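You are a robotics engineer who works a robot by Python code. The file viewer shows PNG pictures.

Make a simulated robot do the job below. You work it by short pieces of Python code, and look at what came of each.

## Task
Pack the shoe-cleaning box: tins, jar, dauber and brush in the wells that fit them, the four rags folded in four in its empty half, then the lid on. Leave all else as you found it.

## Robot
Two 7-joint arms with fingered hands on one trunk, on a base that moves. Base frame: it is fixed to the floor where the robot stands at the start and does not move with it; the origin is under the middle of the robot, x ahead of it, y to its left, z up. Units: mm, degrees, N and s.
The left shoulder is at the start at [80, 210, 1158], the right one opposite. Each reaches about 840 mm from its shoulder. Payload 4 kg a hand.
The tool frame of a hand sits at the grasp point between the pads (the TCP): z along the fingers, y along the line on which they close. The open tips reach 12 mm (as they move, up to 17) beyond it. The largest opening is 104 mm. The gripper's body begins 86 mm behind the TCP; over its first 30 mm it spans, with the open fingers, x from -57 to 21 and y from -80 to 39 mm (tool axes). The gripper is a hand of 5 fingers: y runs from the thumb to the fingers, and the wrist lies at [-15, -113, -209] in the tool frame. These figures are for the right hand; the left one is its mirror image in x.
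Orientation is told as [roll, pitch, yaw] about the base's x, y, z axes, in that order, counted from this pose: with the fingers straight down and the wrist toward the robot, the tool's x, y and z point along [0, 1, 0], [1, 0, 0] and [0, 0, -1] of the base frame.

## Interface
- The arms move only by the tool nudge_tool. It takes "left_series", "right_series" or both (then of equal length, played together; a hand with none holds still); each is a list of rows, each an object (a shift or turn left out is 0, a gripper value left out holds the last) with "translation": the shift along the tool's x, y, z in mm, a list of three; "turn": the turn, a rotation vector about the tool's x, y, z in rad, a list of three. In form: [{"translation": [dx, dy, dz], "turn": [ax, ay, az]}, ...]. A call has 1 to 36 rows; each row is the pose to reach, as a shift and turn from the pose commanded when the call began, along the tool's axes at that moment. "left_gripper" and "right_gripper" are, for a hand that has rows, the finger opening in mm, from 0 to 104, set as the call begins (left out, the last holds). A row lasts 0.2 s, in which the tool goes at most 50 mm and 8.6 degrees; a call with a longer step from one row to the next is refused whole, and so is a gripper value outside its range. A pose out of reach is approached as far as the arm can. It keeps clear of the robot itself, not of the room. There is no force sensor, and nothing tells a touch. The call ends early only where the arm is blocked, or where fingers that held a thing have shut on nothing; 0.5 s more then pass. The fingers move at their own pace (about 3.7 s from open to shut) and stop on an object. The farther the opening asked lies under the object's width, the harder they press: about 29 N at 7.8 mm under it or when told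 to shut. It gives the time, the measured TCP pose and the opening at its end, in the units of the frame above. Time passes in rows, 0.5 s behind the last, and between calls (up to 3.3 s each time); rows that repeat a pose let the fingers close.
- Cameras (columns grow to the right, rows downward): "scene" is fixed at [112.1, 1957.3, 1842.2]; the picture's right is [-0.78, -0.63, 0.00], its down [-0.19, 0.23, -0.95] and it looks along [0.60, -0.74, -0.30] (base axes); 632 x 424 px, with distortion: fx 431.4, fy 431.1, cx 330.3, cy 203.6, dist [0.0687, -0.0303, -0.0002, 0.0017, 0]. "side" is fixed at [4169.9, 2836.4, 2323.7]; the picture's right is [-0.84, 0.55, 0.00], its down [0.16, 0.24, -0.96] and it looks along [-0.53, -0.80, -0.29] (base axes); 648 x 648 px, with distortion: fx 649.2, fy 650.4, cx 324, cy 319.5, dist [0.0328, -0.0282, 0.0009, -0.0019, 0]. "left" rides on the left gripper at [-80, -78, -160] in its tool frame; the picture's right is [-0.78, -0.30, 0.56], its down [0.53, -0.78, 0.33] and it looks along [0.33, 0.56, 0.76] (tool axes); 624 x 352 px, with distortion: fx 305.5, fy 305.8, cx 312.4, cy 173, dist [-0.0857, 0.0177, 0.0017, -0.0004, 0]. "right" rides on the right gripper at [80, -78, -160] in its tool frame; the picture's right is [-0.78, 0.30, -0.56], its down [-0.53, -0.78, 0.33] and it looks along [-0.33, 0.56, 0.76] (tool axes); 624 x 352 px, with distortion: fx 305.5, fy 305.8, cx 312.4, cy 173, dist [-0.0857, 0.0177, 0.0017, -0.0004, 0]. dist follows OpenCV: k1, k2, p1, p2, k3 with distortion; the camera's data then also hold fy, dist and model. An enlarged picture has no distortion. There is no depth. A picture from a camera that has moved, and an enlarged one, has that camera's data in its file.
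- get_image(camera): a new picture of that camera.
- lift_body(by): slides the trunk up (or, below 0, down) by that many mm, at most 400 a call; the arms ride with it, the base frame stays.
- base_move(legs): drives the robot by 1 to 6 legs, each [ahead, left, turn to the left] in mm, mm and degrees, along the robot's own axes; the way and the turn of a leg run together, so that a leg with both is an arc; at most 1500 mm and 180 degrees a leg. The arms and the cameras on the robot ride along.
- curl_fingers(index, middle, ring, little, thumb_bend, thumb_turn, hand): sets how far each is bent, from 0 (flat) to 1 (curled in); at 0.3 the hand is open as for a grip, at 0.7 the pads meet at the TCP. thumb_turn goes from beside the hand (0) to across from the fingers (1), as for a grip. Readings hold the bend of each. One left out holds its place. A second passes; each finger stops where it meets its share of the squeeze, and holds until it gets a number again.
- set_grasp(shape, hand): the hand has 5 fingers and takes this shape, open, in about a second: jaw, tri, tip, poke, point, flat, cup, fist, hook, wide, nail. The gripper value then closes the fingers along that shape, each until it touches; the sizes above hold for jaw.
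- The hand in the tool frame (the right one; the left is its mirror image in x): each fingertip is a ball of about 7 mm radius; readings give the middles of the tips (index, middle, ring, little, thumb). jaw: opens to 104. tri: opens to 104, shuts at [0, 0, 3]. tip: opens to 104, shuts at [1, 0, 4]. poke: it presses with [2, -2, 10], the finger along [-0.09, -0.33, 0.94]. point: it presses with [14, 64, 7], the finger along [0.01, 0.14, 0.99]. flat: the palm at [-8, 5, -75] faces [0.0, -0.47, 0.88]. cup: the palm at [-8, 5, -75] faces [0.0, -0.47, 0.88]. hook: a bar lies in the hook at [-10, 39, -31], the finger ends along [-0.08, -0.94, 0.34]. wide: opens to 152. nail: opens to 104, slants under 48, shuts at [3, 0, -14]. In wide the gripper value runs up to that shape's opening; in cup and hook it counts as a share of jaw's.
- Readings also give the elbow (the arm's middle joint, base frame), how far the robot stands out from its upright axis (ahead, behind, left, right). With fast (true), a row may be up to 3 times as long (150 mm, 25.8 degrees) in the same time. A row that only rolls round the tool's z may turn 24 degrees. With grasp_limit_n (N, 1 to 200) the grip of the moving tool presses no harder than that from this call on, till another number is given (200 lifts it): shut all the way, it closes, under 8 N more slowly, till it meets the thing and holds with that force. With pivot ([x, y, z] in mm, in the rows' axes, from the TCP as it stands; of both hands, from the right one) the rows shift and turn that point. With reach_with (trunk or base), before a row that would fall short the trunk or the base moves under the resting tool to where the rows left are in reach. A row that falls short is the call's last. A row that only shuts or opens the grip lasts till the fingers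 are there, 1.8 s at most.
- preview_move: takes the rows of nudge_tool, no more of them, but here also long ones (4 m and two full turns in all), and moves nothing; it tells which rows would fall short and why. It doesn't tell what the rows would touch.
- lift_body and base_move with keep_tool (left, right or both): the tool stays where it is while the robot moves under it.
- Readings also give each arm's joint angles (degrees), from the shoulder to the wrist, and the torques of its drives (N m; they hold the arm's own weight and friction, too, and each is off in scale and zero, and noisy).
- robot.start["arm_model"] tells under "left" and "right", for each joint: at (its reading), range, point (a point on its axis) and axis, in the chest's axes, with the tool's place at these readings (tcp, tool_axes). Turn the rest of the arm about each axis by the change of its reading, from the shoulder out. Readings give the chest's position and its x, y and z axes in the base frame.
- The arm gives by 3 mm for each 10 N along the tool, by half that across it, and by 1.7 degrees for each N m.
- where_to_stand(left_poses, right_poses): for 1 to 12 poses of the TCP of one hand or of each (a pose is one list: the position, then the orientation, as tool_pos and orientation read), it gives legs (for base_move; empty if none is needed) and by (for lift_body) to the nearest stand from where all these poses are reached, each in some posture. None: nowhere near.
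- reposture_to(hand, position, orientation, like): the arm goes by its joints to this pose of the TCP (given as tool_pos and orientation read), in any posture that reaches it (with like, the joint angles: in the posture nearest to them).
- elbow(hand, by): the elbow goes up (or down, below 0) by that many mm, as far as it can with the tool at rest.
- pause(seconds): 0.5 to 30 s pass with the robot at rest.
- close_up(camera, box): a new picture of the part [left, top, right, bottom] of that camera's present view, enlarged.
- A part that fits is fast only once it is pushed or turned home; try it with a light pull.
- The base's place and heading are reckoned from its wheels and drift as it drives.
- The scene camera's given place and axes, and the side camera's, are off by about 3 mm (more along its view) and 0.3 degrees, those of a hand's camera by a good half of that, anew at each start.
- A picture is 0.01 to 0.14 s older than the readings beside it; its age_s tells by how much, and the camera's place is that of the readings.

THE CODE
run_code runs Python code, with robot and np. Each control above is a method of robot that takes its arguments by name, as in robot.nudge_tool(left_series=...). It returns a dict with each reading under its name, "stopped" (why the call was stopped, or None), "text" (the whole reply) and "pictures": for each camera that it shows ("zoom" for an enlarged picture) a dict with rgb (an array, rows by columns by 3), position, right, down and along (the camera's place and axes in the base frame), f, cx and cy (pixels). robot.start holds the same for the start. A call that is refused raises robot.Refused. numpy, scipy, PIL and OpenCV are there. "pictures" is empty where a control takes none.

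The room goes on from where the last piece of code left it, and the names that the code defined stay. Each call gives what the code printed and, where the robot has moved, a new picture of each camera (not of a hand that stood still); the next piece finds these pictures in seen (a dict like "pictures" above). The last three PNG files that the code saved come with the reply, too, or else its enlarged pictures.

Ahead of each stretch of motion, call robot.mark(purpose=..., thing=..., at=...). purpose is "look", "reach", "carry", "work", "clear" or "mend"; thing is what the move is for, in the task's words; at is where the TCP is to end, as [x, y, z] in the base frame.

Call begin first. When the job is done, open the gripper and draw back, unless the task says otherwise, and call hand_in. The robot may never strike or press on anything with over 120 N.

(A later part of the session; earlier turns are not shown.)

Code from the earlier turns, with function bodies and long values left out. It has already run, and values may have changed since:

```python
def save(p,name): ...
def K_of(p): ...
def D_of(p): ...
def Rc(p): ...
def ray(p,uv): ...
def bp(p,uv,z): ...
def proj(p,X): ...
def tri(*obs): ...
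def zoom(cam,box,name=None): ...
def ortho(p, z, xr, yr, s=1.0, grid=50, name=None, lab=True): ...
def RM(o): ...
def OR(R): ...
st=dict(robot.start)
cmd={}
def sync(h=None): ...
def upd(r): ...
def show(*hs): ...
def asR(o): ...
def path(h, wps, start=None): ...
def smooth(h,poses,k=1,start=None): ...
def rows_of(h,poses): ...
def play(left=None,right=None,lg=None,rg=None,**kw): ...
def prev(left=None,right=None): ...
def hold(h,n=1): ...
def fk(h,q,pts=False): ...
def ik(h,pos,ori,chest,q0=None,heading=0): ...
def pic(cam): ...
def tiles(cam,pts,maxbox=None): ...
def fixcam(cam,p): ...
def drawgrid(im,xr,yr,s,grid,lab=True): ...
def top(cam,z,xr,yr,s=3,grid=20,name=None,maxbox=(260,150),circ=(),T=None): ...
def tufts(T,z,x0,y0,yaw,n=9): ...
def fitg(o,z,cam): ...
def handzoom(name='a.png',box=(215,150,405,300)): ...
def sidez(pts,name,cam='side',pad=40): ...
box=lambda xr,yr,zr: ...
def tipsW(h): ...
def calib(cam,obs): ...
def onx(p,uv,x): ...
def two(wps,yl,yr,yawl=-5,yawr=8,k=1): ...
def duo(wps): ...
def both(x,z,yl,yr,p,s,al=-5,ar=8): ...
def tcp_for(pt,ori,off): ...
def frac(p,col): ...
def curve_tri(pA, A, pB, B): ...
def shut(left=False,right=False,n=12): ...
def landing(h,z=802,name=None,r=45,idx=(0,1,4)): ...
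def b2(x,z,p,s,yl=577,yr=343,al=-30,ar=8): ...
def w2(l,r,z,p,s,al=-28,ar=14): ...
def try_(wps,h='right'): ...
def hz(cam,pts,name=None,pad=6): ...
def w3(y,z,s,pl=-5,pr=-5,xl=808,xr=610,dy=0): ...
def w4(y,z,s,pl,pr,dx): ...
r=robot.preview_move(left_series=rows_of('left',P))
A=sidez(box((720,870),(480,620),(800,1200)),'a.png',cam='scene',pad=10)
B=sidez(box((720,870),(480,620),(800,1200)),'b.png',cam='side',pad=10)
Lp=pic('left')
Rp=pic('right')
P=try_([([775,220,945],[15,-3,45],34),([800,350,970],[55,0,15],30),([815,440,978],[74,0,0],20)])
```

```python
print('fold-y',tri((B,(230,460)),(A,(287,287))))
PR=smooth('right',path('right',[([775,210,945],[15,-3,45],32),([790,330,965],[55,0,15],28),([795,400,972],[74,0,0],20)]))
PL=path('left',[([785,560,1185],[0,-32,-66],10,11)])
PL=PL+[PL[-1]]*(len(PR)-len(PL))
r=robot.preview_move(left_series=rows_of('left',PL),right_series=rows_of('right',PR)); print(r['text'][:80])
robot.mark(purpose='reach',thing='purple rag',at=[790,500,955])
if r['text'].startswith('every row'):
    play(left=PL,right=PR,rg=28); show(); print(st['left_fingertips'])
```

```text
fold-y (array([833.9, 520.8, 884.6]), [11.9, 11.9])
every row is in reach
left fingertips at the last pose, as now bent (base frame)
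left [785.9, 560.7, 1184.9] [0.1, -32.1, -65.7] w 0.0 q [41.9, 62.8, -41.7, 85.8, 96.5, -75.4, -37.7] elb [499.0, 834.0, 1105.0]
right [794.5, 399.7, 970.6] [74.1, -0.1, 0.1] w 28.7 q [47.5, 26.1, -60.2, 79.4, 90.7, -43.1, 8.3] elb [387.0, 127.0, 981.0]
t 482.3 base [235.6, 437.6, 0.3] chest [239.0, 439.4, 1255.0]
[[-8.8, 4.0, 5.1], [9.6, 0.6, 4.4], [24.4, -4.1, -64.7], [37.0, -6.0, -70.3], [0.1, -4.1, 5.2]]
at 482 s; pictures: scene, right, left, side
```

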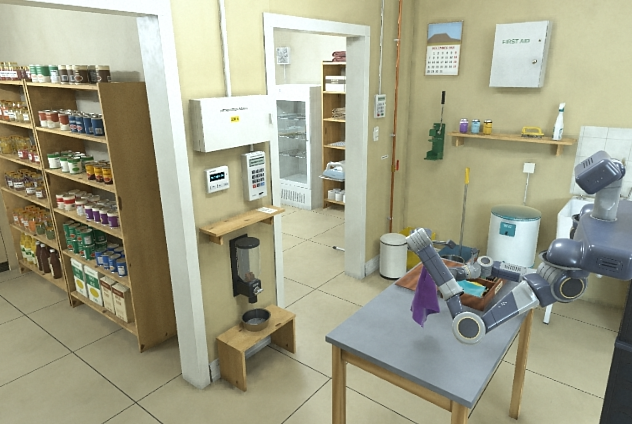

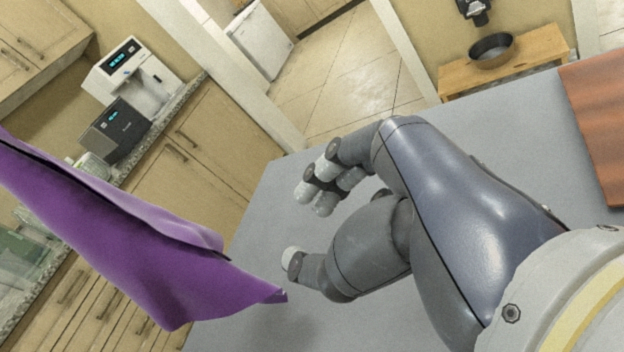

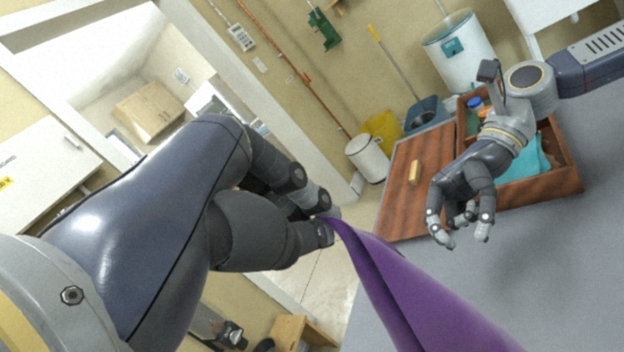

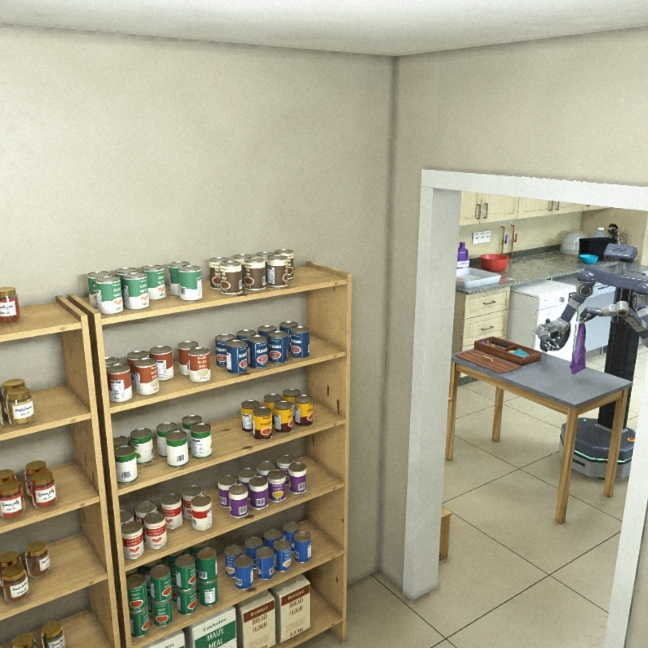

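```python
A=sidez(box((720,860),(470,630),(820,1060)),'a.png',cam='scene',pad=10)
B=sidez(box((720,860),(470,630),(820,1060)),'b.png',cam='side',pad=10)
Rz=zoom('right',(60,130,400,350),'c.png')
```

```text
at 483 s; pictures: a.png, b.png, c.png
```

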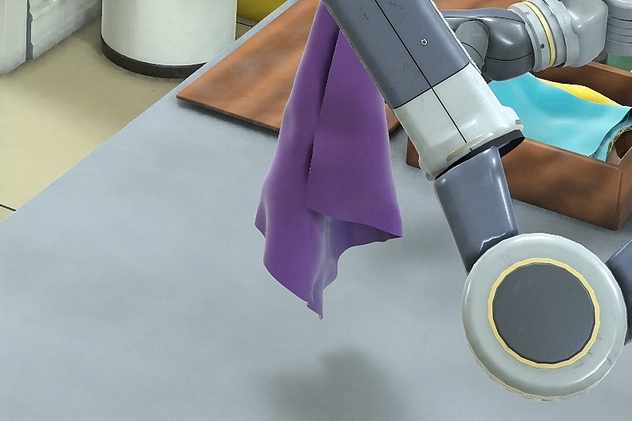

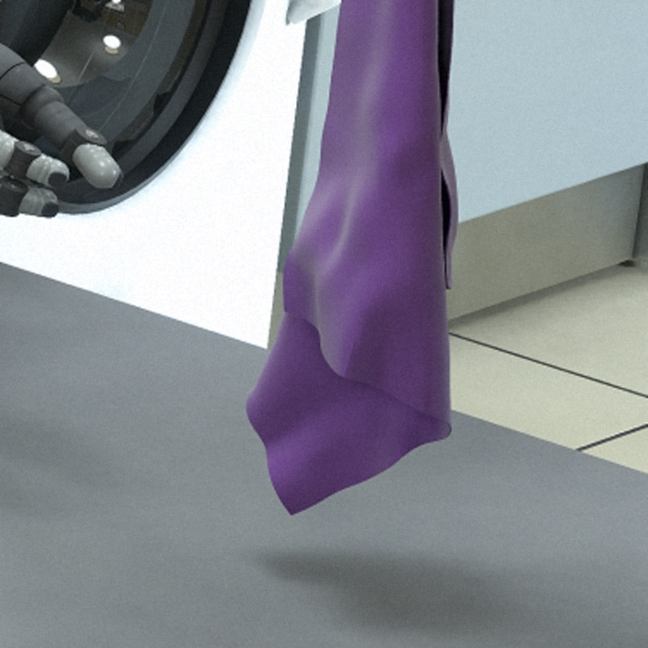

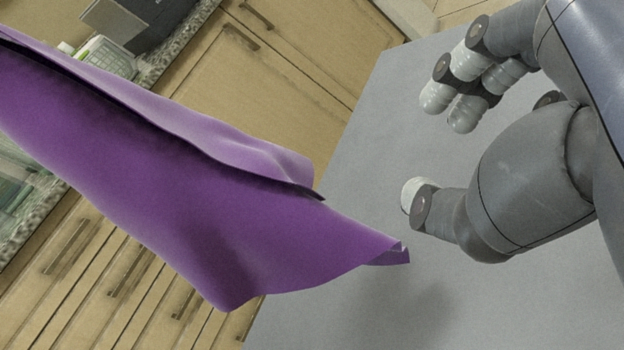

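```python
Rz2=zoom('right',(150,200,270,290),'c.png')
B2=sidez(box((760,820),(500,570),(890,990)),'b.png',cam='side',pad=5)
print('corner',tri((B,(284,311)),(Rz,(325,199))))
print('low',tri((B,(292,515)),(Rz,(409,263)),(A,(321,320))))
print('foldA',tri((B,(246,405)),(Rz,(228,312))),tri((A,(402,236)),(Rz,(228,312))),tri((B,(246,405)),(Rz,(400,240))))
print('near corner',tri((B,(450,288)),(A,(307,208))))
print('fold+y',tri((B,(450,432)),(A,(264,262))))
```

```text
corner (array([788.2, 522.1, 937.7]), [1.1, 1.1])
low (array([784.2, 538.2, 834.1]), [2.0, 1.7, 2.6])
foldA (array([744.5, 517. , 915.7]), [50.5, 50.5]) (array([715. , 554.3, 942.8]), [0.6, 0.6]) (array([785.7, 504.7, 882.7]), [1.7, 1.7])
near corner (array([771.6, 600.7, 968.7]), [1.8, 1.8])
fold+y (array([795.8, 621.7, 914.2]), [5.6, 5.6])
at 483 s; pictures: c.png, b.png
```

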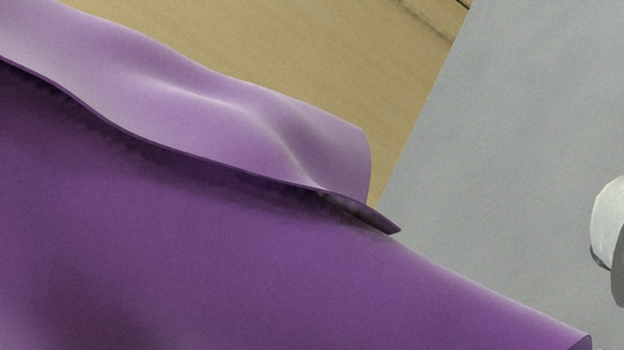

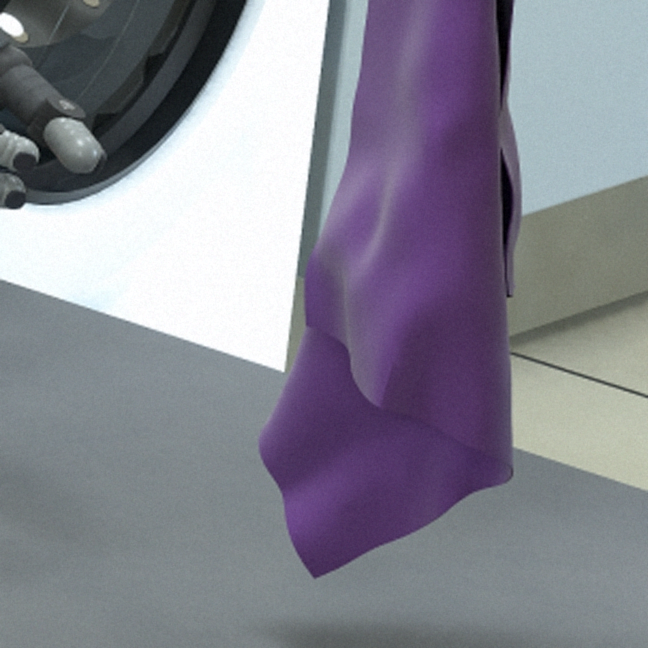

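```python
E=curve_tri(Rz2,[(401,231),(360,205),(325,192),(260,175),(180,152),(120,125),(60,85),(0,55)],B2,[(308,325),(305,290),(306,262),(325,215),(350,165),(358,90),(366,0)]); print(E.round(1))
print(curve_tri(Rz2,[(590,335),(520,297),(460,268),(410,243)],B2,[(258,445),(270,410),(290,368),(308,330)]).round(1))
print(tri((Rz2,(365,130)),(B2,(380,405))),tri((Rz2,(365,130)),(B2,(350,347))))
Lz=zoom('left',(300,190,560,352),'a.png')
print(Rz2['position'])
```

```text
[[ 787.6  522.4  937.2    3.3]
 [ 789.1  522.6  949.3    0. ]
 [ 786.5  519.3  961.1    0. ]
 [ 782.6  520.7  976.9    0. ]
 [ 779.1  524.7  994.1    0.2]
 [ 778.4  527.9 1007.5    0.1]
 [ 779.5  528.6 1022.3    0.1]
 [ 778.5  527.8 1035.5    0.3]]
[[785.6 504.9 881.3   3. ]
 [787.7 512.1 900.7   0.1]
 [787.5 517.8 917.8   0.1]
 [787.6 522.6 931.6   0.1]]
(array([823.2, 581.2, 928.8]), [2.5, 2.5]) (array([813.9, 557.5, 942.7]), [4.1, 4.1])
[ 717.5  267.6 1092.5]
at 483 s; pictures: a.png
```

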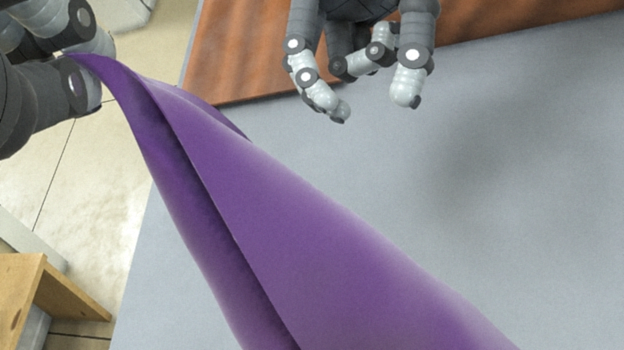

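```python
o=[78,0,-28]; R=RM(o); th=np.array([0.3,-18.5,3.0])
def tcp_thumb(p): return np.array(p,float)-R@th
t1=tcp_thumb([774.5,531,990]); print(t1)
f=R[:,2]
P=smooth('right',path('right',[(t1-45*f,o,22),(t1-15*f,None,15),(t1,None,8)]))
r=robot.preview_move(right_series=rows_of('right',P)); print(r['text'][:80])
if r['text'].startswith('every row'):
    play(right=P,rg=22); show('right'); print(np.round(tipsW('right'),1)[[0,1,4]])
    Rz2=zoom('right',(190,150,390,310),'c.png')
    B2=sidez(box((760,820),(490,570),(910,1020)),'b.png',cam='side',pad=5)
```

```text
[789.43 519.67 990.33]
every row is in reach
right fingertips at the last pose, as now bent (base frame
right [788.9, 519.4, 988.6] [78.1, -0.2, -28.2] w 22.6 q [9.9, 10.7, -46.5, 90.4, -30.2, -21.4, 120.9] elb [356.0, 208.0, 958.0]
t 485.9 base [235.6, 437.6, 0.3] chest [238.9, 440.0, 1255.0]
[[807.2 516.7 997.2]
 [806.1 512.9 978.6]
 [773.7 531.2 987.4]]
at 486 s; pictures: scene, right, side, c.png, b.png
```

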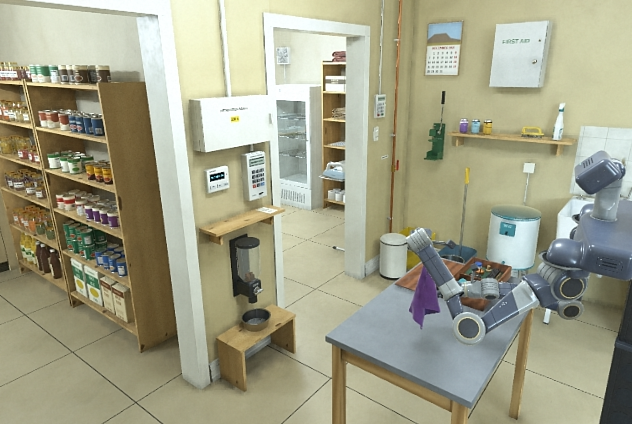

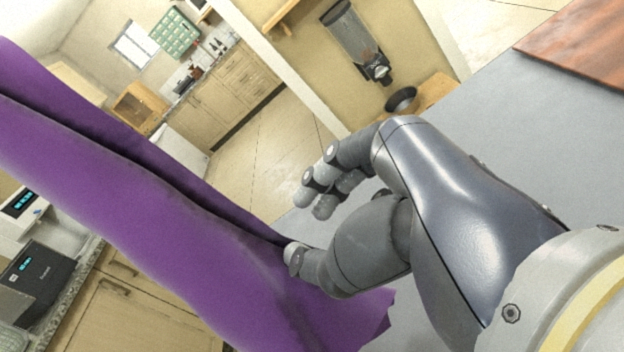

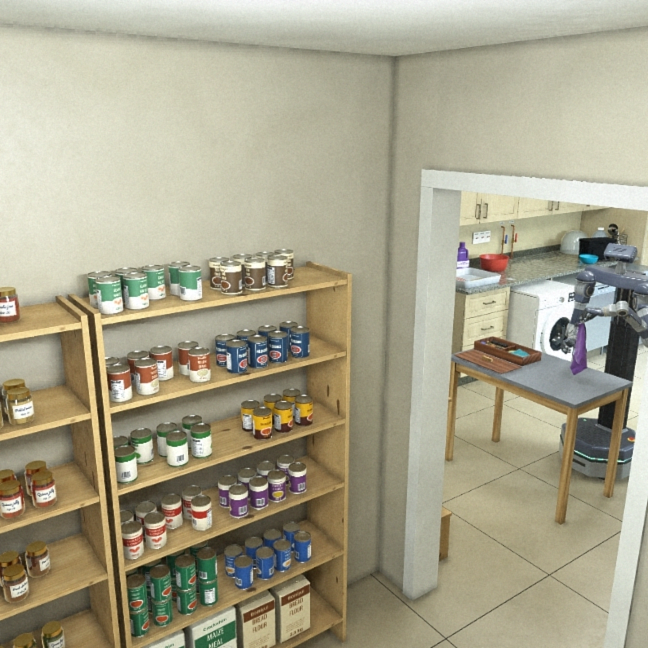

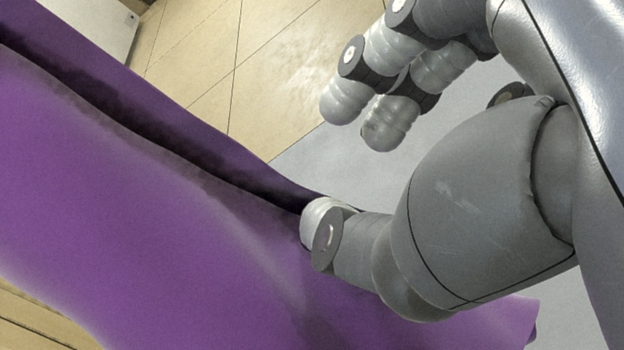

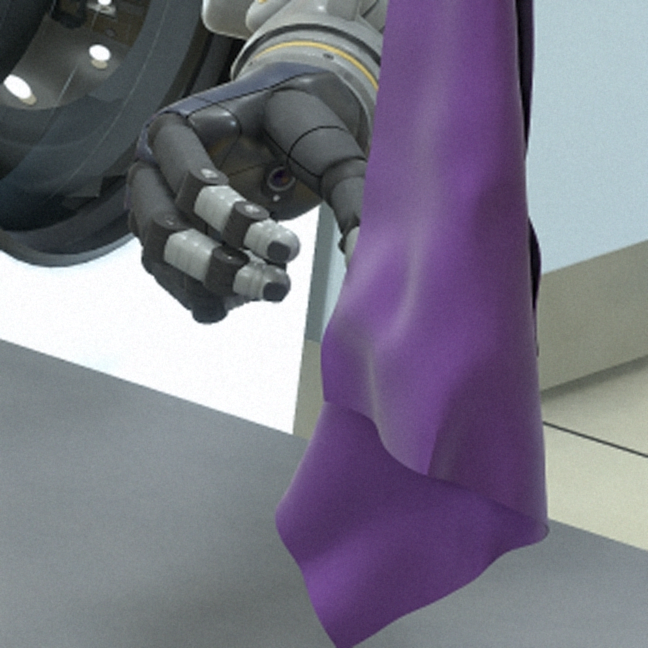

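```python
y_=R[:,1]; p0=cmd['right'][0]
P=smooth('right',path('right',[(p0+3*f+11*y_,None,6),(p0+13*f+18*y_+np.array([0,0,-12]),None,6)]))
play(right=P); show('right'); print(np.round(tipsW('right'),1)[[0,1,4]])
Rz2=zoom('right',(190,150,390,310),'c.png')
B2=sidez(box((760,830),(490,570),(910,1020)),'b.png',cam='side',pad=5)
```

```text
right [811.3, 522.0, 974.1] [78.2, -0.2, -28.1] w 22.6 q [6.2, 14.3, -43.2, 83.8, -33.6, -18.5, 126.6] elb [375.0, 209.0, 961.0]
t 487.9 base [235.6, 437.6, 0.3] chest [239.1, 440.0, 1255.0]
[[829.6 519.4 982.8]
 [828.5 515.5 964.1]
 [796.1 533.8 972.9]]
at 488 s; pictures: scene, right, side, c.png, b.png
```

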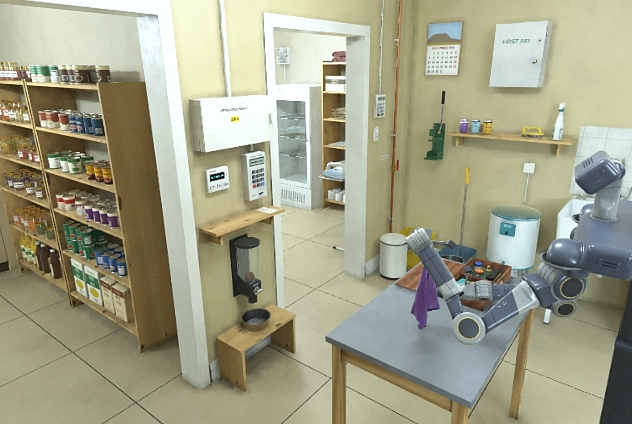

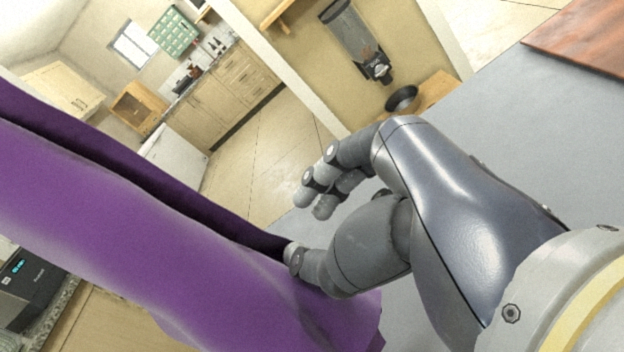

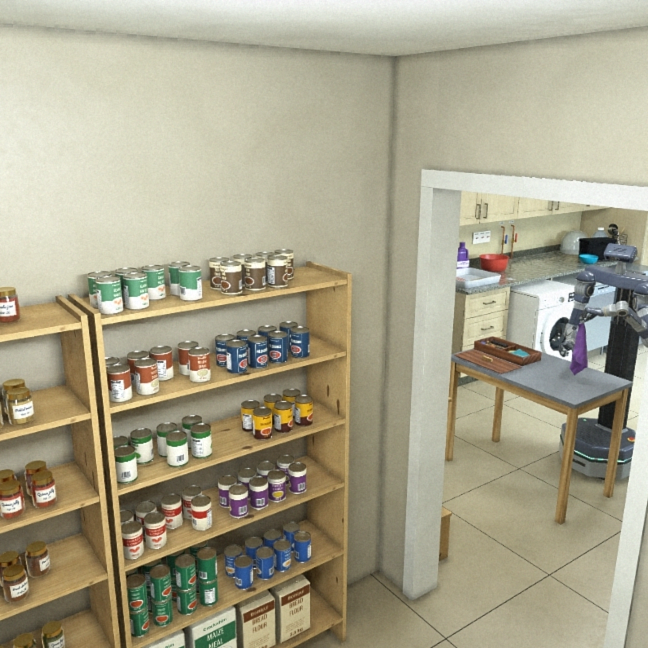

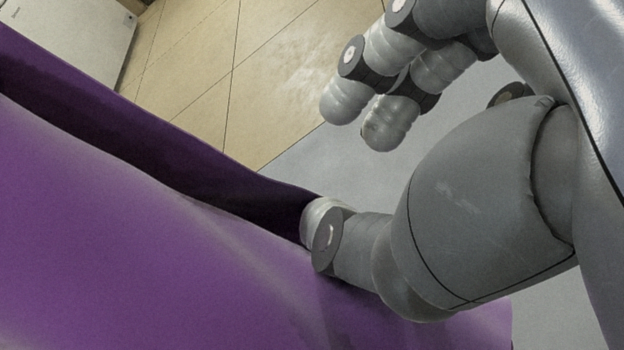

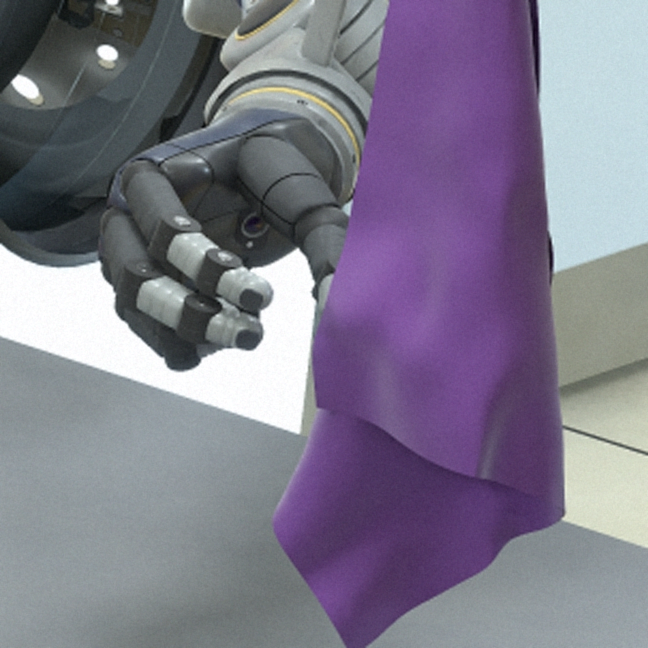

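```python
E=curve_tri(Rz2,[(320,195),(280,182),(240,163),(200,142),(130,100),(60,57)],B2,[(317,407),(313,345),(320,310),(335,265),(352,205),(368,130),(380,60)]); print(E.round(1))
Rm=RM(st['right_orientation']); print(((E[:,:3]-np.array(st['right_tool_pos']))@Rm).round(1))
print(st['right_fingertips'])
for x in (795,800,805,810): print(onx(B2,(317,407),x))
```

```text
[[ 811.   534.2  974.3    0. ]
 [ 803.9  533.2  992.     0.1]
 [ 803.1  535.1 1005.2    0. ]
 [ 804.3  537.9 1017.     0.1]
 [ 808.   542.5 1036.9    0. ]
 [ 811.1  546.5 1055.9    0.1]]
[[  2.4  -6.   10.4]
 [ 18.9 -11.7   2.6]
 [ 32.1 -13.3   1.2]
 [ 44.2 -13.5   1.7]
 [ 64.9 -12.3   3.3]
 [ 84.5 -11.4   4.3]]
[[9.7, 17.4, 4.4], [-9.4, 18.2, 4.4], [-25.8, -6.4, -55.1], [-35.8, -7.8, -60.9], [-0.4, -19.0, 3.4]]
[795.  527.2 932.8]
[800.  530.6 934.9]
[805. 534. 937.]
[810.  537.5 939. ]
at 488 s; pictures: none, as the robot has not moved
```

```python
p0=cmd['right'][0]
P=path('right',[(p0+np.array([1,24,-7]),[78,0,-20],13)])
play(right=P); show('right'); print(np.round(tipsW('right'),1)[[0,1,4]])
Rz2=zoom('right',(190,150,390,310),'c.png')
B2=sidez(box((760,830),(510,590),(910,1020)),'b.png',cam='side',pad=5)
A2=sidez(box((760,840),(510,590),(910,1020)),'a.png',cam='scene',pad=5)
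```

```text
right [812.0, 546.0, 967.1] [78.1, -0.1, -20.2] w 22.6 q [12.5, 20.4, -53.4, 79.1, -18.4, -13.1, 117.8] elb [404.0, 194.0, 970.0]
t 488.8 base [235.6, 437.6, 0.3] chest [239.3, 440.0, 1255.0]
[[830.5 545.9 975.7]
 [829.9 541.9 957. ]
 [795.3 555.6 966. ]]
at 489 s; pictures: scene, right, side, c.png, b.png, a.png
```

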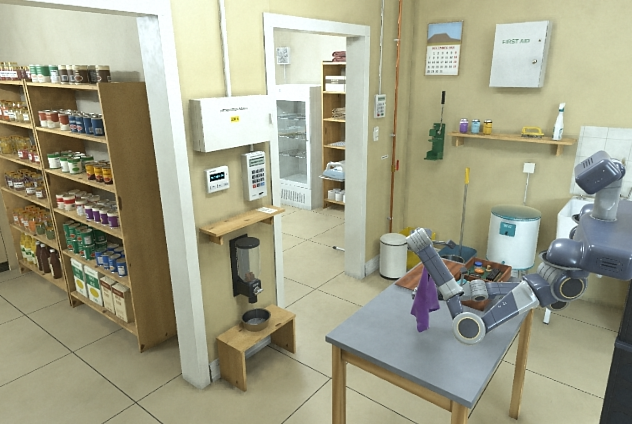

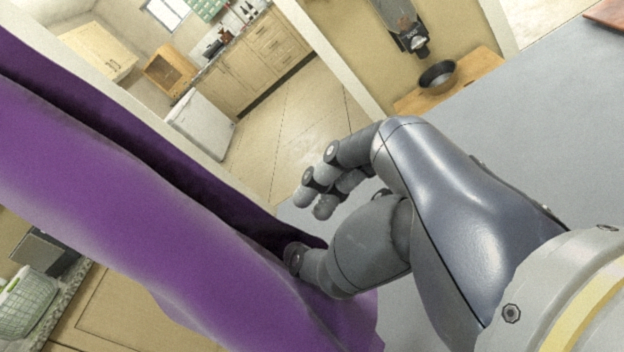

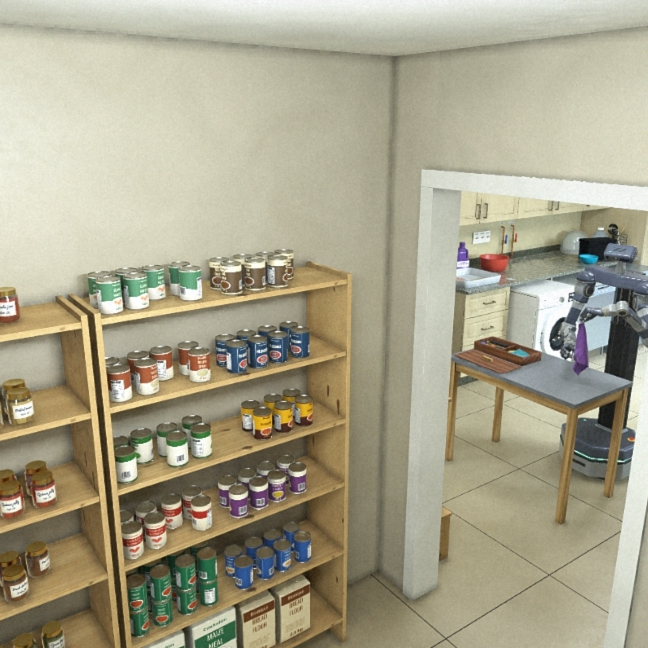

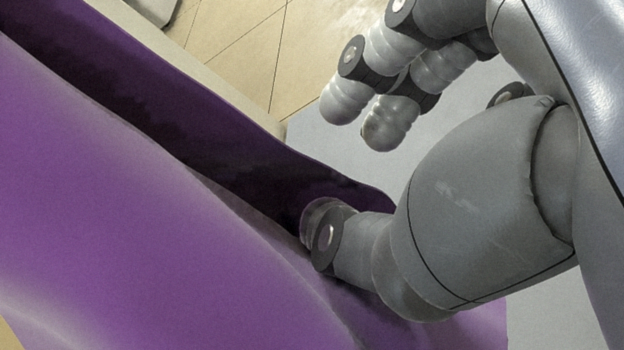

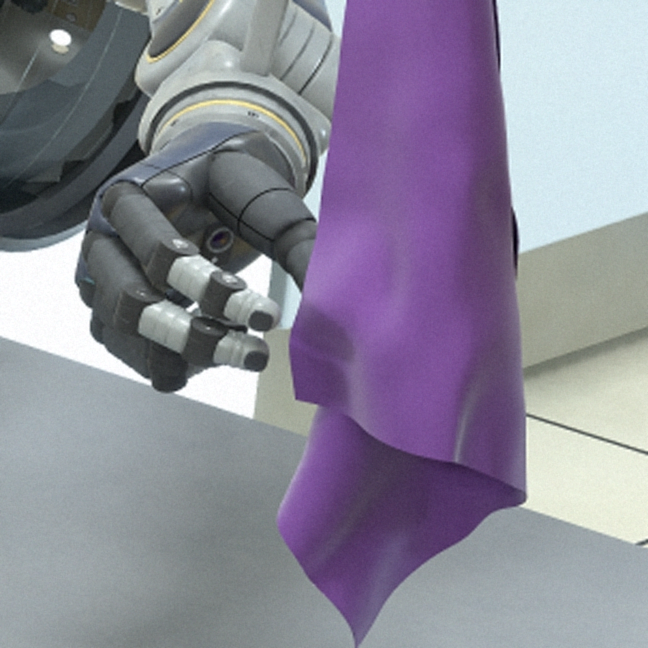

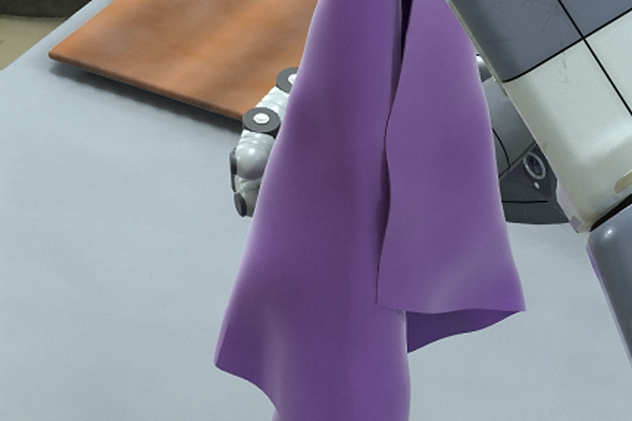

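```python
E=curve_tri(Rz2,[(392,203),(375,188),(340,174),(300,153),(250,118),(200,85),(130,40)],B2,[(296,400),(289,345),(297,320),(308,270),(320,200),(333,130),(341,50)]); print(E.round(1))
Rm=RM(st['right_orientation']); print(((E[:,:3]-np.array(st['right_tool_pos']))@Rm).round(1))
```

```text
[[ 803.9  538.7  957.5    0.7]
 [ 809.8  543.   960.     0.3]
 [ 806.2  543.5  974.5    0. ]
 [ 802.5  542.8  990.9    0. ]
 [ 803.5  544.4 1007.8    0. ]
 [ 803.3  545.3 1023.5    0.1]
 [ 802.2  546.  1043.4    0.1]]
[[-11.4  -5.1  -7.5]
 [ -7.7  -1.   -2. ]
 [  6.4  -4.6  -5.8]
 [ 22.   -7.8 -11.1]
 [ 38.9  -7.4 -12.7]
 [ 54.4  -7.8 -15.2]
 [ 74.   -9.1 -19. ]]
at 489 s; pictures: none, as the robot has not moved
```

```python
R=RM([78,0,-20]); p0=cmd['right'][0]
play(right=path('right',[(p0+np.array([0,7,-5]),None,9)]))
p0=cmd['right'][0]
play(right=path('right',[(p0-8*R[:,1],None,2,4)]),rg=0,grasp_limit_n=10)
if st['right_width']>2: play(right=hold('right',1))
show('right'); print(st['right_fingertips'],st['left_fingertips'])
Rz2=zoom('right',(190,150,390,310),'c.png')
B2=sidez(box((760,830),(510,590),(910,1020)),'b.png',cam='side',pad=5)
```

```text
right [804.5, 555.5, 962.2] [78.1, -0.1, -20.2] w 0.0 q [8.0, 18.6, -48.9, 78.7, -22.4, -13.0, 119.5] elb [397.0, 203.0, 967.0]
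t 491.4 base [235.6, 437.6, 0.3] chest [239.0, 440.1, 1255.1]
[[9.7, 3.0, 4.2], [-7.4, 4.0, 4.2], [-25.8, -6.4, -55.1], [-35.8, -7.8, -60.9], [0.0, -9.6, 3.1]] [[-8.8, 5.1, 5.8], [9.6, 0.6, 4.4], [24.4, -4.1, -64.7], [37.0, -6.0, -70.3], [0.1, -4.1, 5.2]]
at 492 s; pictures: scene, right, side, c.png, b.png
```

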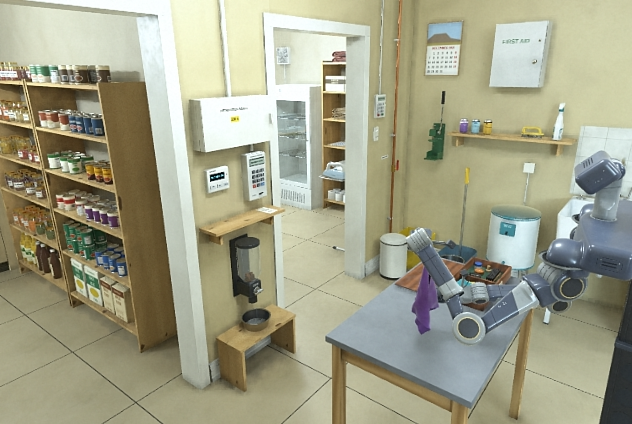

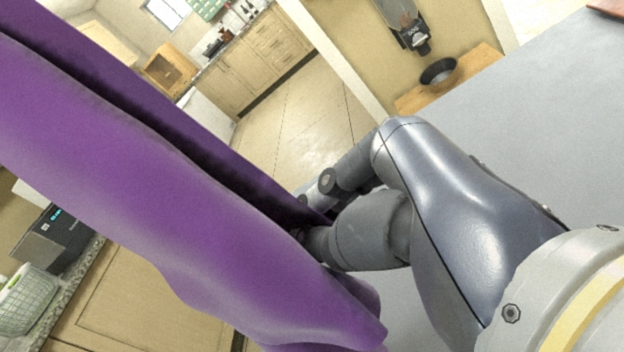

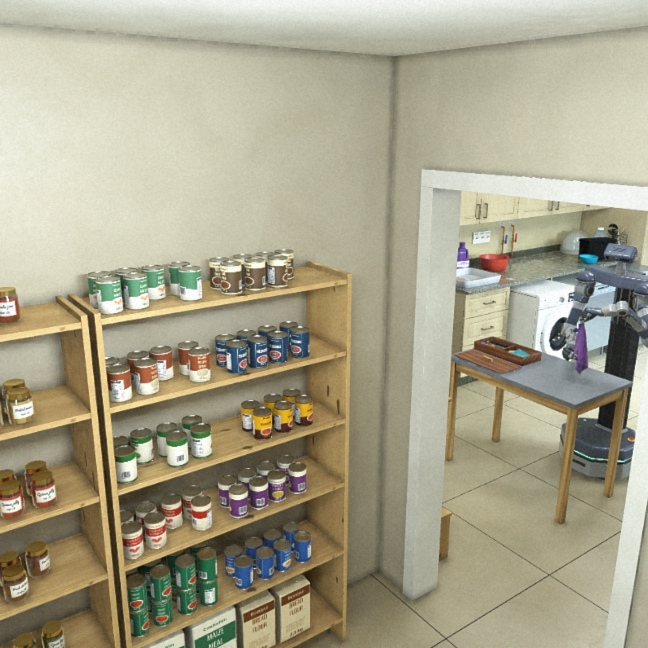

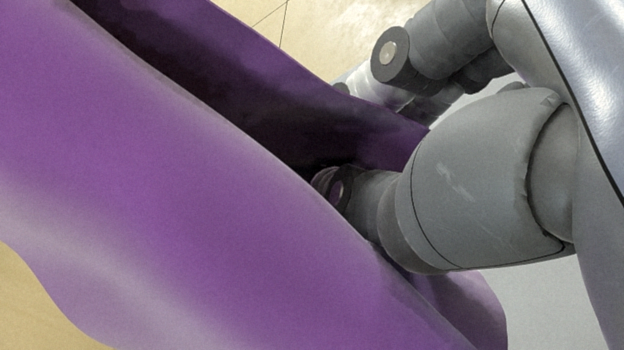

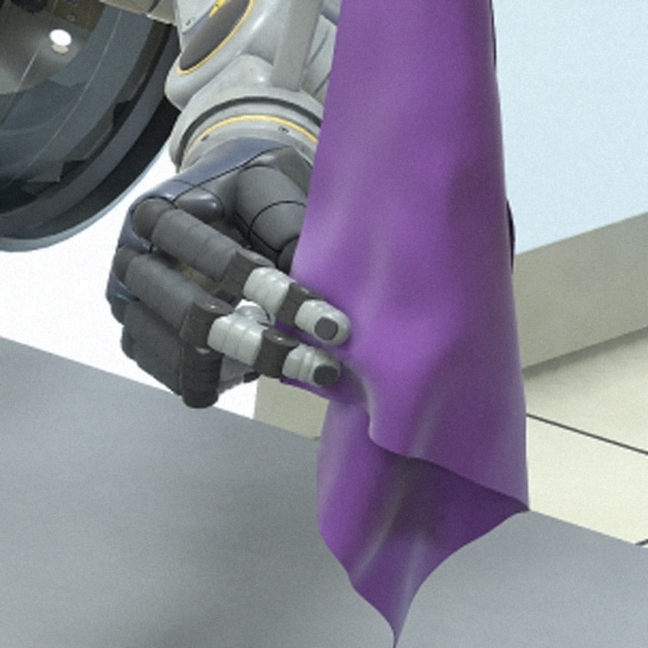

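```python
PL,PR=duo([([762,570,1168],[0,-28,-55],[802,482,990],[62,0,-12],22),
           ([715,577,1128],[0,-22,-38],[745,397,1042],[32,-8,0],24),
           ([650,577,1090],[0,-17,-22],[650,359,1090],[0,-17,5],24)])
print([round(float(np.linalg.norm(a[0]-b[0]))) for a,b in zip(PL,PR)])
r=robot.preview_move(left_series=rows_of('left',PL),right_series=rows_of('right',PR)); print(r['text'][:200])
ch=np.array(st['chest position']); q=st['right_joint angles']
for p,R_ in PR[::2]+PR[-1:]:
    q,e,el=ik('right',p,R_,ch,q); print(p.round(),q,e,el)
```

```text
[213, 207, 203, 200, 196, 192, 192, 195, 199, 201, 203, 206, 211, 218]
every row is in reach
left fingertips at the last pose, as now bent (base frame): [[653.0, 566.0, 1087.0], [656.0, 585.0, 1087.0], [639.0, 609.0, 1151.0], [640.0, 621.0, 1155.0], [648.0, 578.0, 1085.0
[804. 538. 970.] [ 22.  25. -66.  82.  -8. -18. 111.] 0.0 [420. 168. 979.]
[803. 501. 983.] [ 36.  39. -83.  89.  11. -25. 104.] 0.0 [ 457.  104. 1020.]
[ 791.  465. 1000.] [ 42.  52. -91.  96.  23. -33.  98.] 0.0 [ 479.   56. 1070.]
[ 768.  431. 1021.] [ 46.  64. -94. 105.  31. -41.  92.] 0.0 [ 490.   21. 1123.]
[ 743.  399. 1042.] [ 49.  75. -94. 112.  39. -49.  86.] 0.0 [ 494.   -2. 1178.]
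[ 707.  382. 1061.] [ 47.  82. -93. 123.  35. -65.  90.] 0.0 [ 506.   -1. 1213.]
[ 669.  367. 1080.] [ 41.  90. -92. 131.  36. -82.  93.] 0.0 [ 531.   18. 1253.]
[ 650.  359. 1090.] [ 36.  94. -91. 135.  38. -91.  95.] 0.0 [ 547.   36. 1274.]
at 492 s; pictures: scene, side
```

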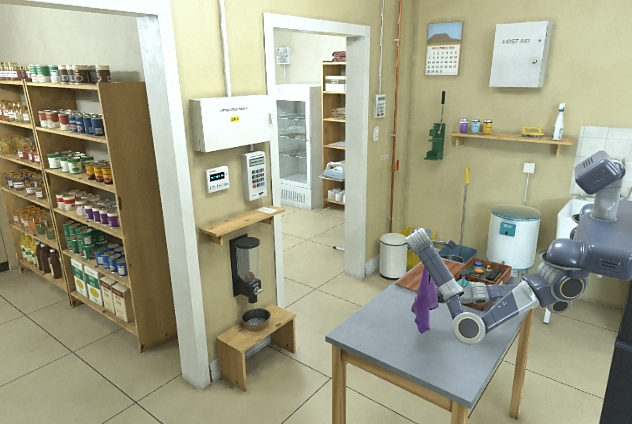

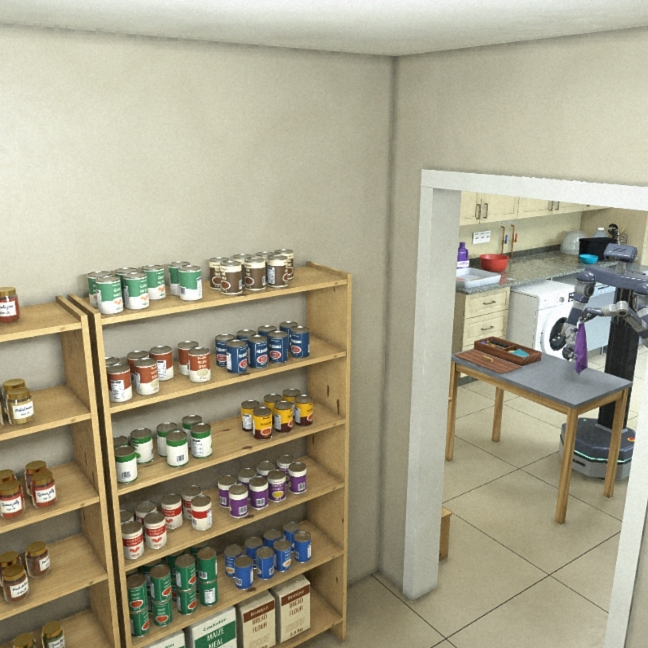

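```python
robot.mark(purpose='work',thing='purple rag',at=[650,577,1090])
play(left=PL,right=PR); show(); print(st['left_fingertips'],st['right_fingertips'])
```

```text
left [650.2, 577.1, 1090.2] [-0.2, -17.1, -22.0] w 0.0 q [60.0, 45.2, -66.2, 137.3, 39.4, -87.3, 24.3] elb [402.0, 838.0, 1039.0]
right [649.4, 357.8, 1088.1] [0.1, -17.2, 5.1] w 0.0 q [37.0, 91.9, -91.0, 135.7, 36.4, -91.8, 93.9] elb [545.0, 34.0, 1266.0]
t 495.7 base [235.6, 437.6, 0.3] chest [238.1, 439.5, 1255.6]
[[-10.7, 5.2, 5.7], [9.5, -1.9, 2.3], [24.4, -4.1, -64.7], [37.0, -6.0, -70.3], [-0.8, -3.0, 3.7]] [[8.9, 1.4, 4.7], [-6.2, 3.4, 5.1], [-24.5, -3.7, -65.4], [-36.6, -6.0, -70.4], [0.4, -6.6, 3.8]]
at 496 s; pictures: scene, right, left, side
```

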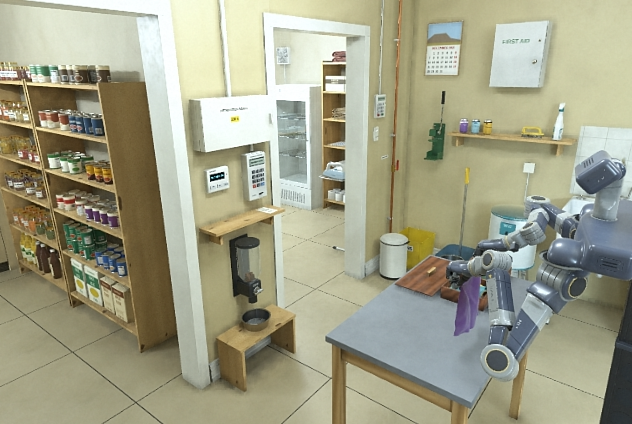

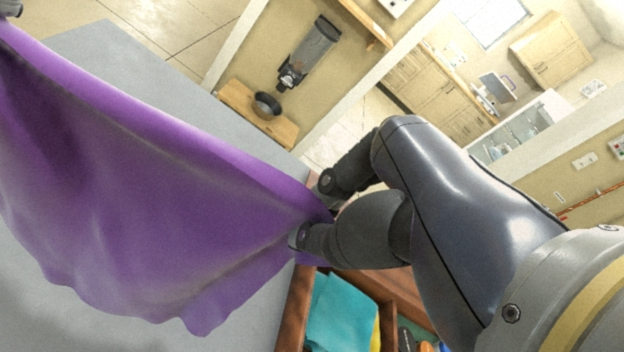

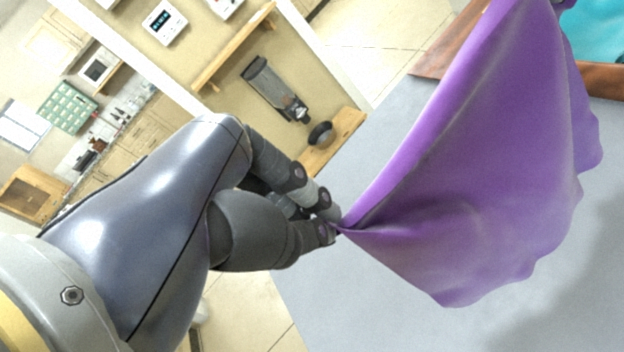

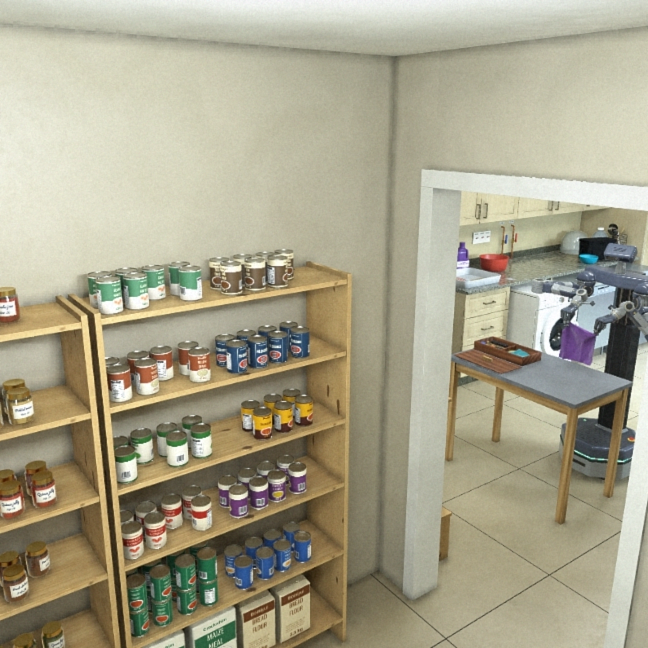

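```python
A=sidez(box((590,720),(320,610),(810,1110)),'a.png',cam='scene',pad=20)
B=sidez(box((590,720),(320,610),(810,1110)),'b.png',cam='side',pad=20)
handzoom('c.png')
```

```text
at 498 s; pictures: a.png, b.png, c.png
```

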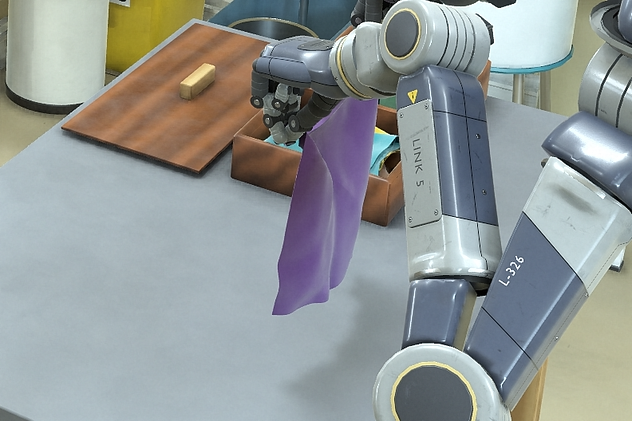

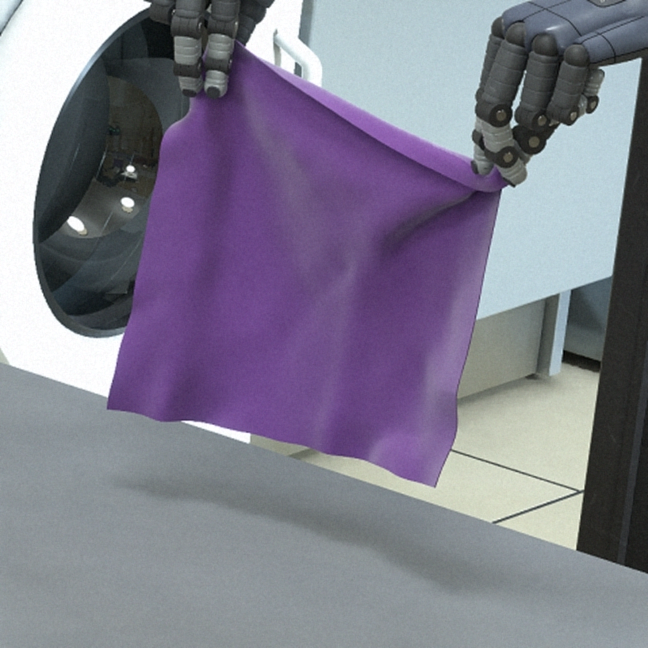

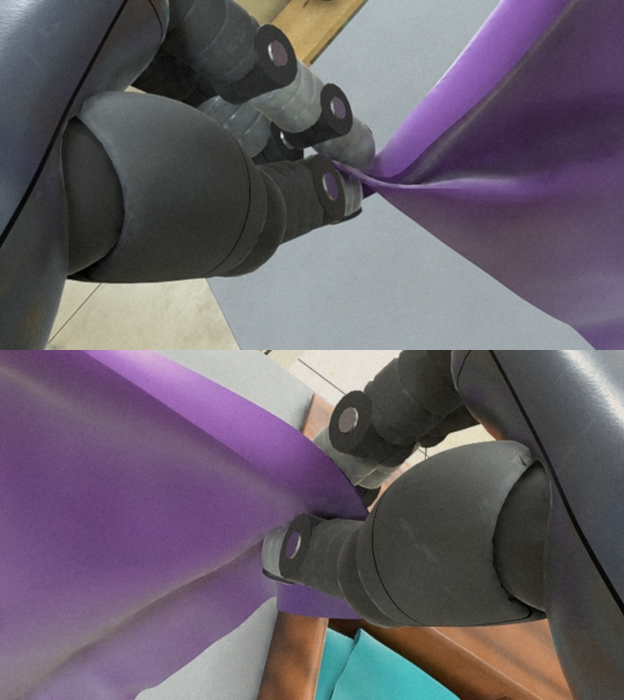

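```python
print(tri((A,(272,314)),(B,(436,488))),tri((B,(107,409)),(pic('right'),(203,337))))
def b3(x,zl,zr,p,s): return ([x,577,zl],[0,p,-22],[x,359,zr],[0,p,5],s)
PL,PR=duo([b3(652,1050,1050,-16,20),b3(675,1015,1015,-14,21),b3(742,955,955,-12,30),b3(820,902,902,-12,30),b3(885,878,878,-14,24)])
r=robot.preview_move(left_series=rows_of('left',PL),right_series=rows_of('right',PR)); print(r['text'][:100])
```

```text
(array([655.9, 561.8, 873. ]), [0.9, 0.9]) (array([653.1, 319.1, 850.6]), [3.8, 3.8])
every row is in reach
left fingertips at the last pose, as now bent (base frame): [[889.0, 565.0, 87
at 498 s; pictures: scene, side
```

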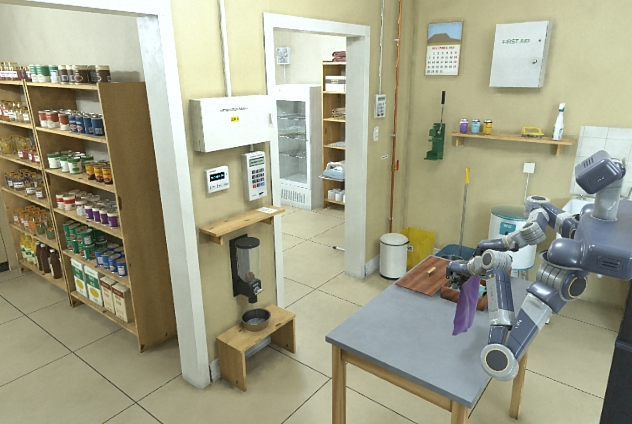

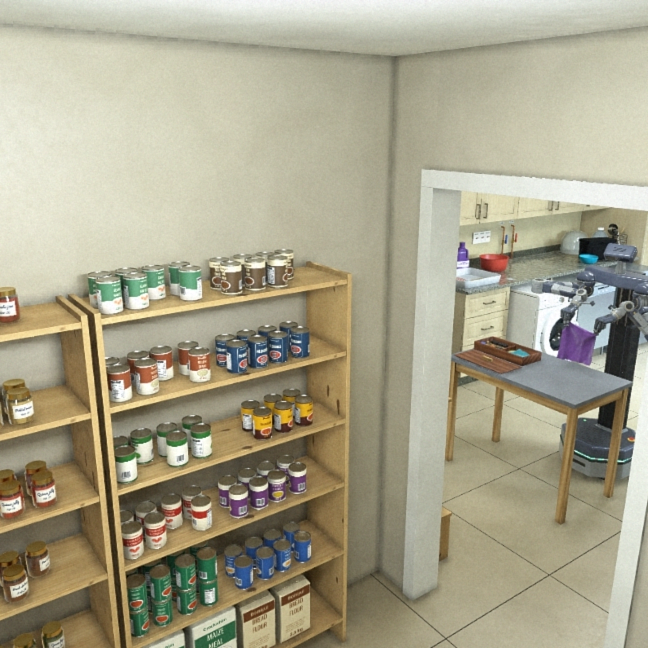

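```python
A2=sidez(box((625,675),(540,610),(1050,1110)),'a.png',cam='scene',pad=10)
B2=sidez(box((625,675),(540,610),(1050,1110)),'b.png',cam='side',pad=10)
zoom('right',(0,0,110,80),'c.png');
```

```text
at 498 s; pictures: a.png, b.png, c.png
```

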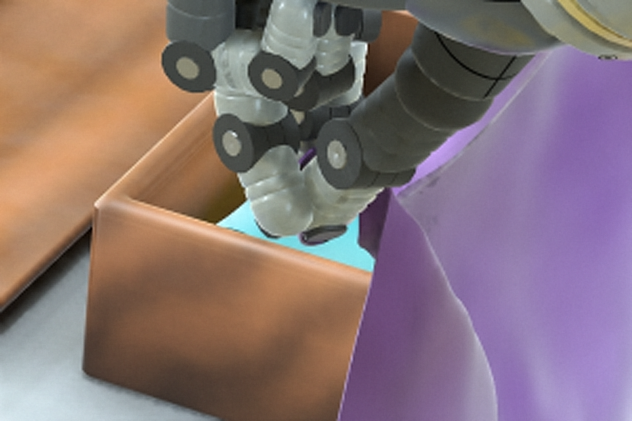

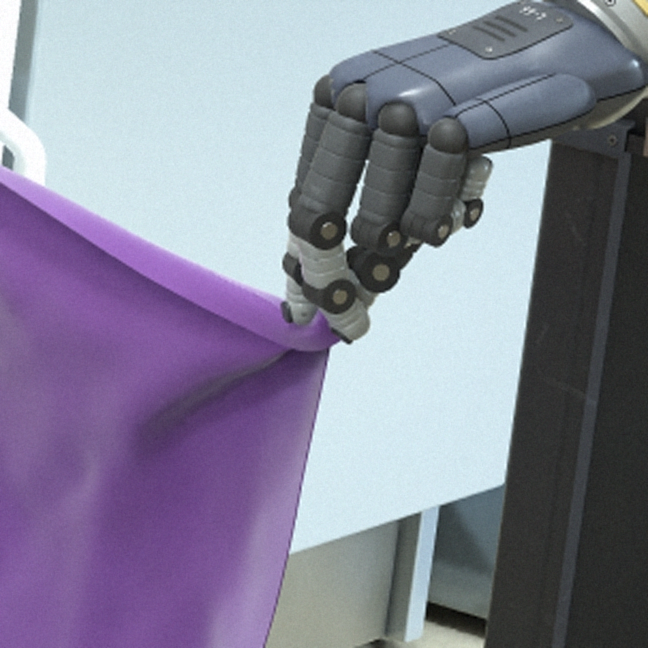

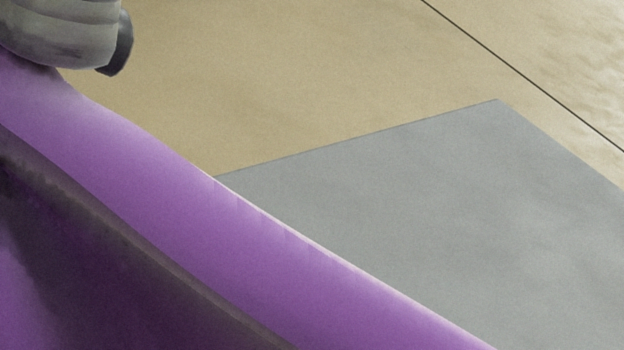

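```python
def b4(x,z,s,pl=-35,pr=-10,yl=-55,dz=-12): return ([x,577,z+dz],[0,pl,yl],[x,359,z],[0,pr,5],s)
PL,PR=duo([b4(675,1088,13,-20,-17,-28,-2),b4(810,1075,27,-32,-12,-50),b4(838,1062,10,-35,-10)])
print(len(PL)); r=robot.preview_move(left_series=rows_of('left',PL),right_series=rows_of('right',PR)); print(r['text'][:100])
robot.mark(purpose='work',thing='purple rag',at=[810,577,822])
if r['text'].startswith('every row'):
    play(left=PL,right=PR); show(); print(st['left_fingertips'])
    B=sidez(box((780,900),(320,610),(800,1090)),'b.png',cam='side',pad=20)
    A=sidez(box((780,900),(320,610),(800,1090)),'a.png',cam='scene',pad=20)
    handzoom('c.png')
```

```text
12
every row is in reach
left fingertips at the last pose, as now bent (base frame): [[835.0, 565.0, 10
left [837.9, 577.5, 1050.4] [-0.2, -35.0, -54.9] w 0.0 q [47.8, 49.7, -55.9, 79.6, 94.5, -56.3, -53.1] elb [451.0, 825.0, 1053.0]
right [837.3, 357.9, 1060.4] [0.1, -10.2, 5.1] w 0.0 q [31.7, 90.2, -91.8, 93.1, 47.3, -64.6, 67.3] elb [562.0, 56.0, 1257.0]
t 500.9 base [235.6, 437.6, 0.3] chest [239.5, 439.4, 1255.5]
[[-10.7, 5.2, 5.7], [9.5, -1.9, 2.3], [24.4, -4.1, -64.7], [37.0, -6.0, -70.3], [-0.8, -3.0, 3.7]]
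at 502 s; pictures: scene, right, left, side, b.png, a.png, c.png
```

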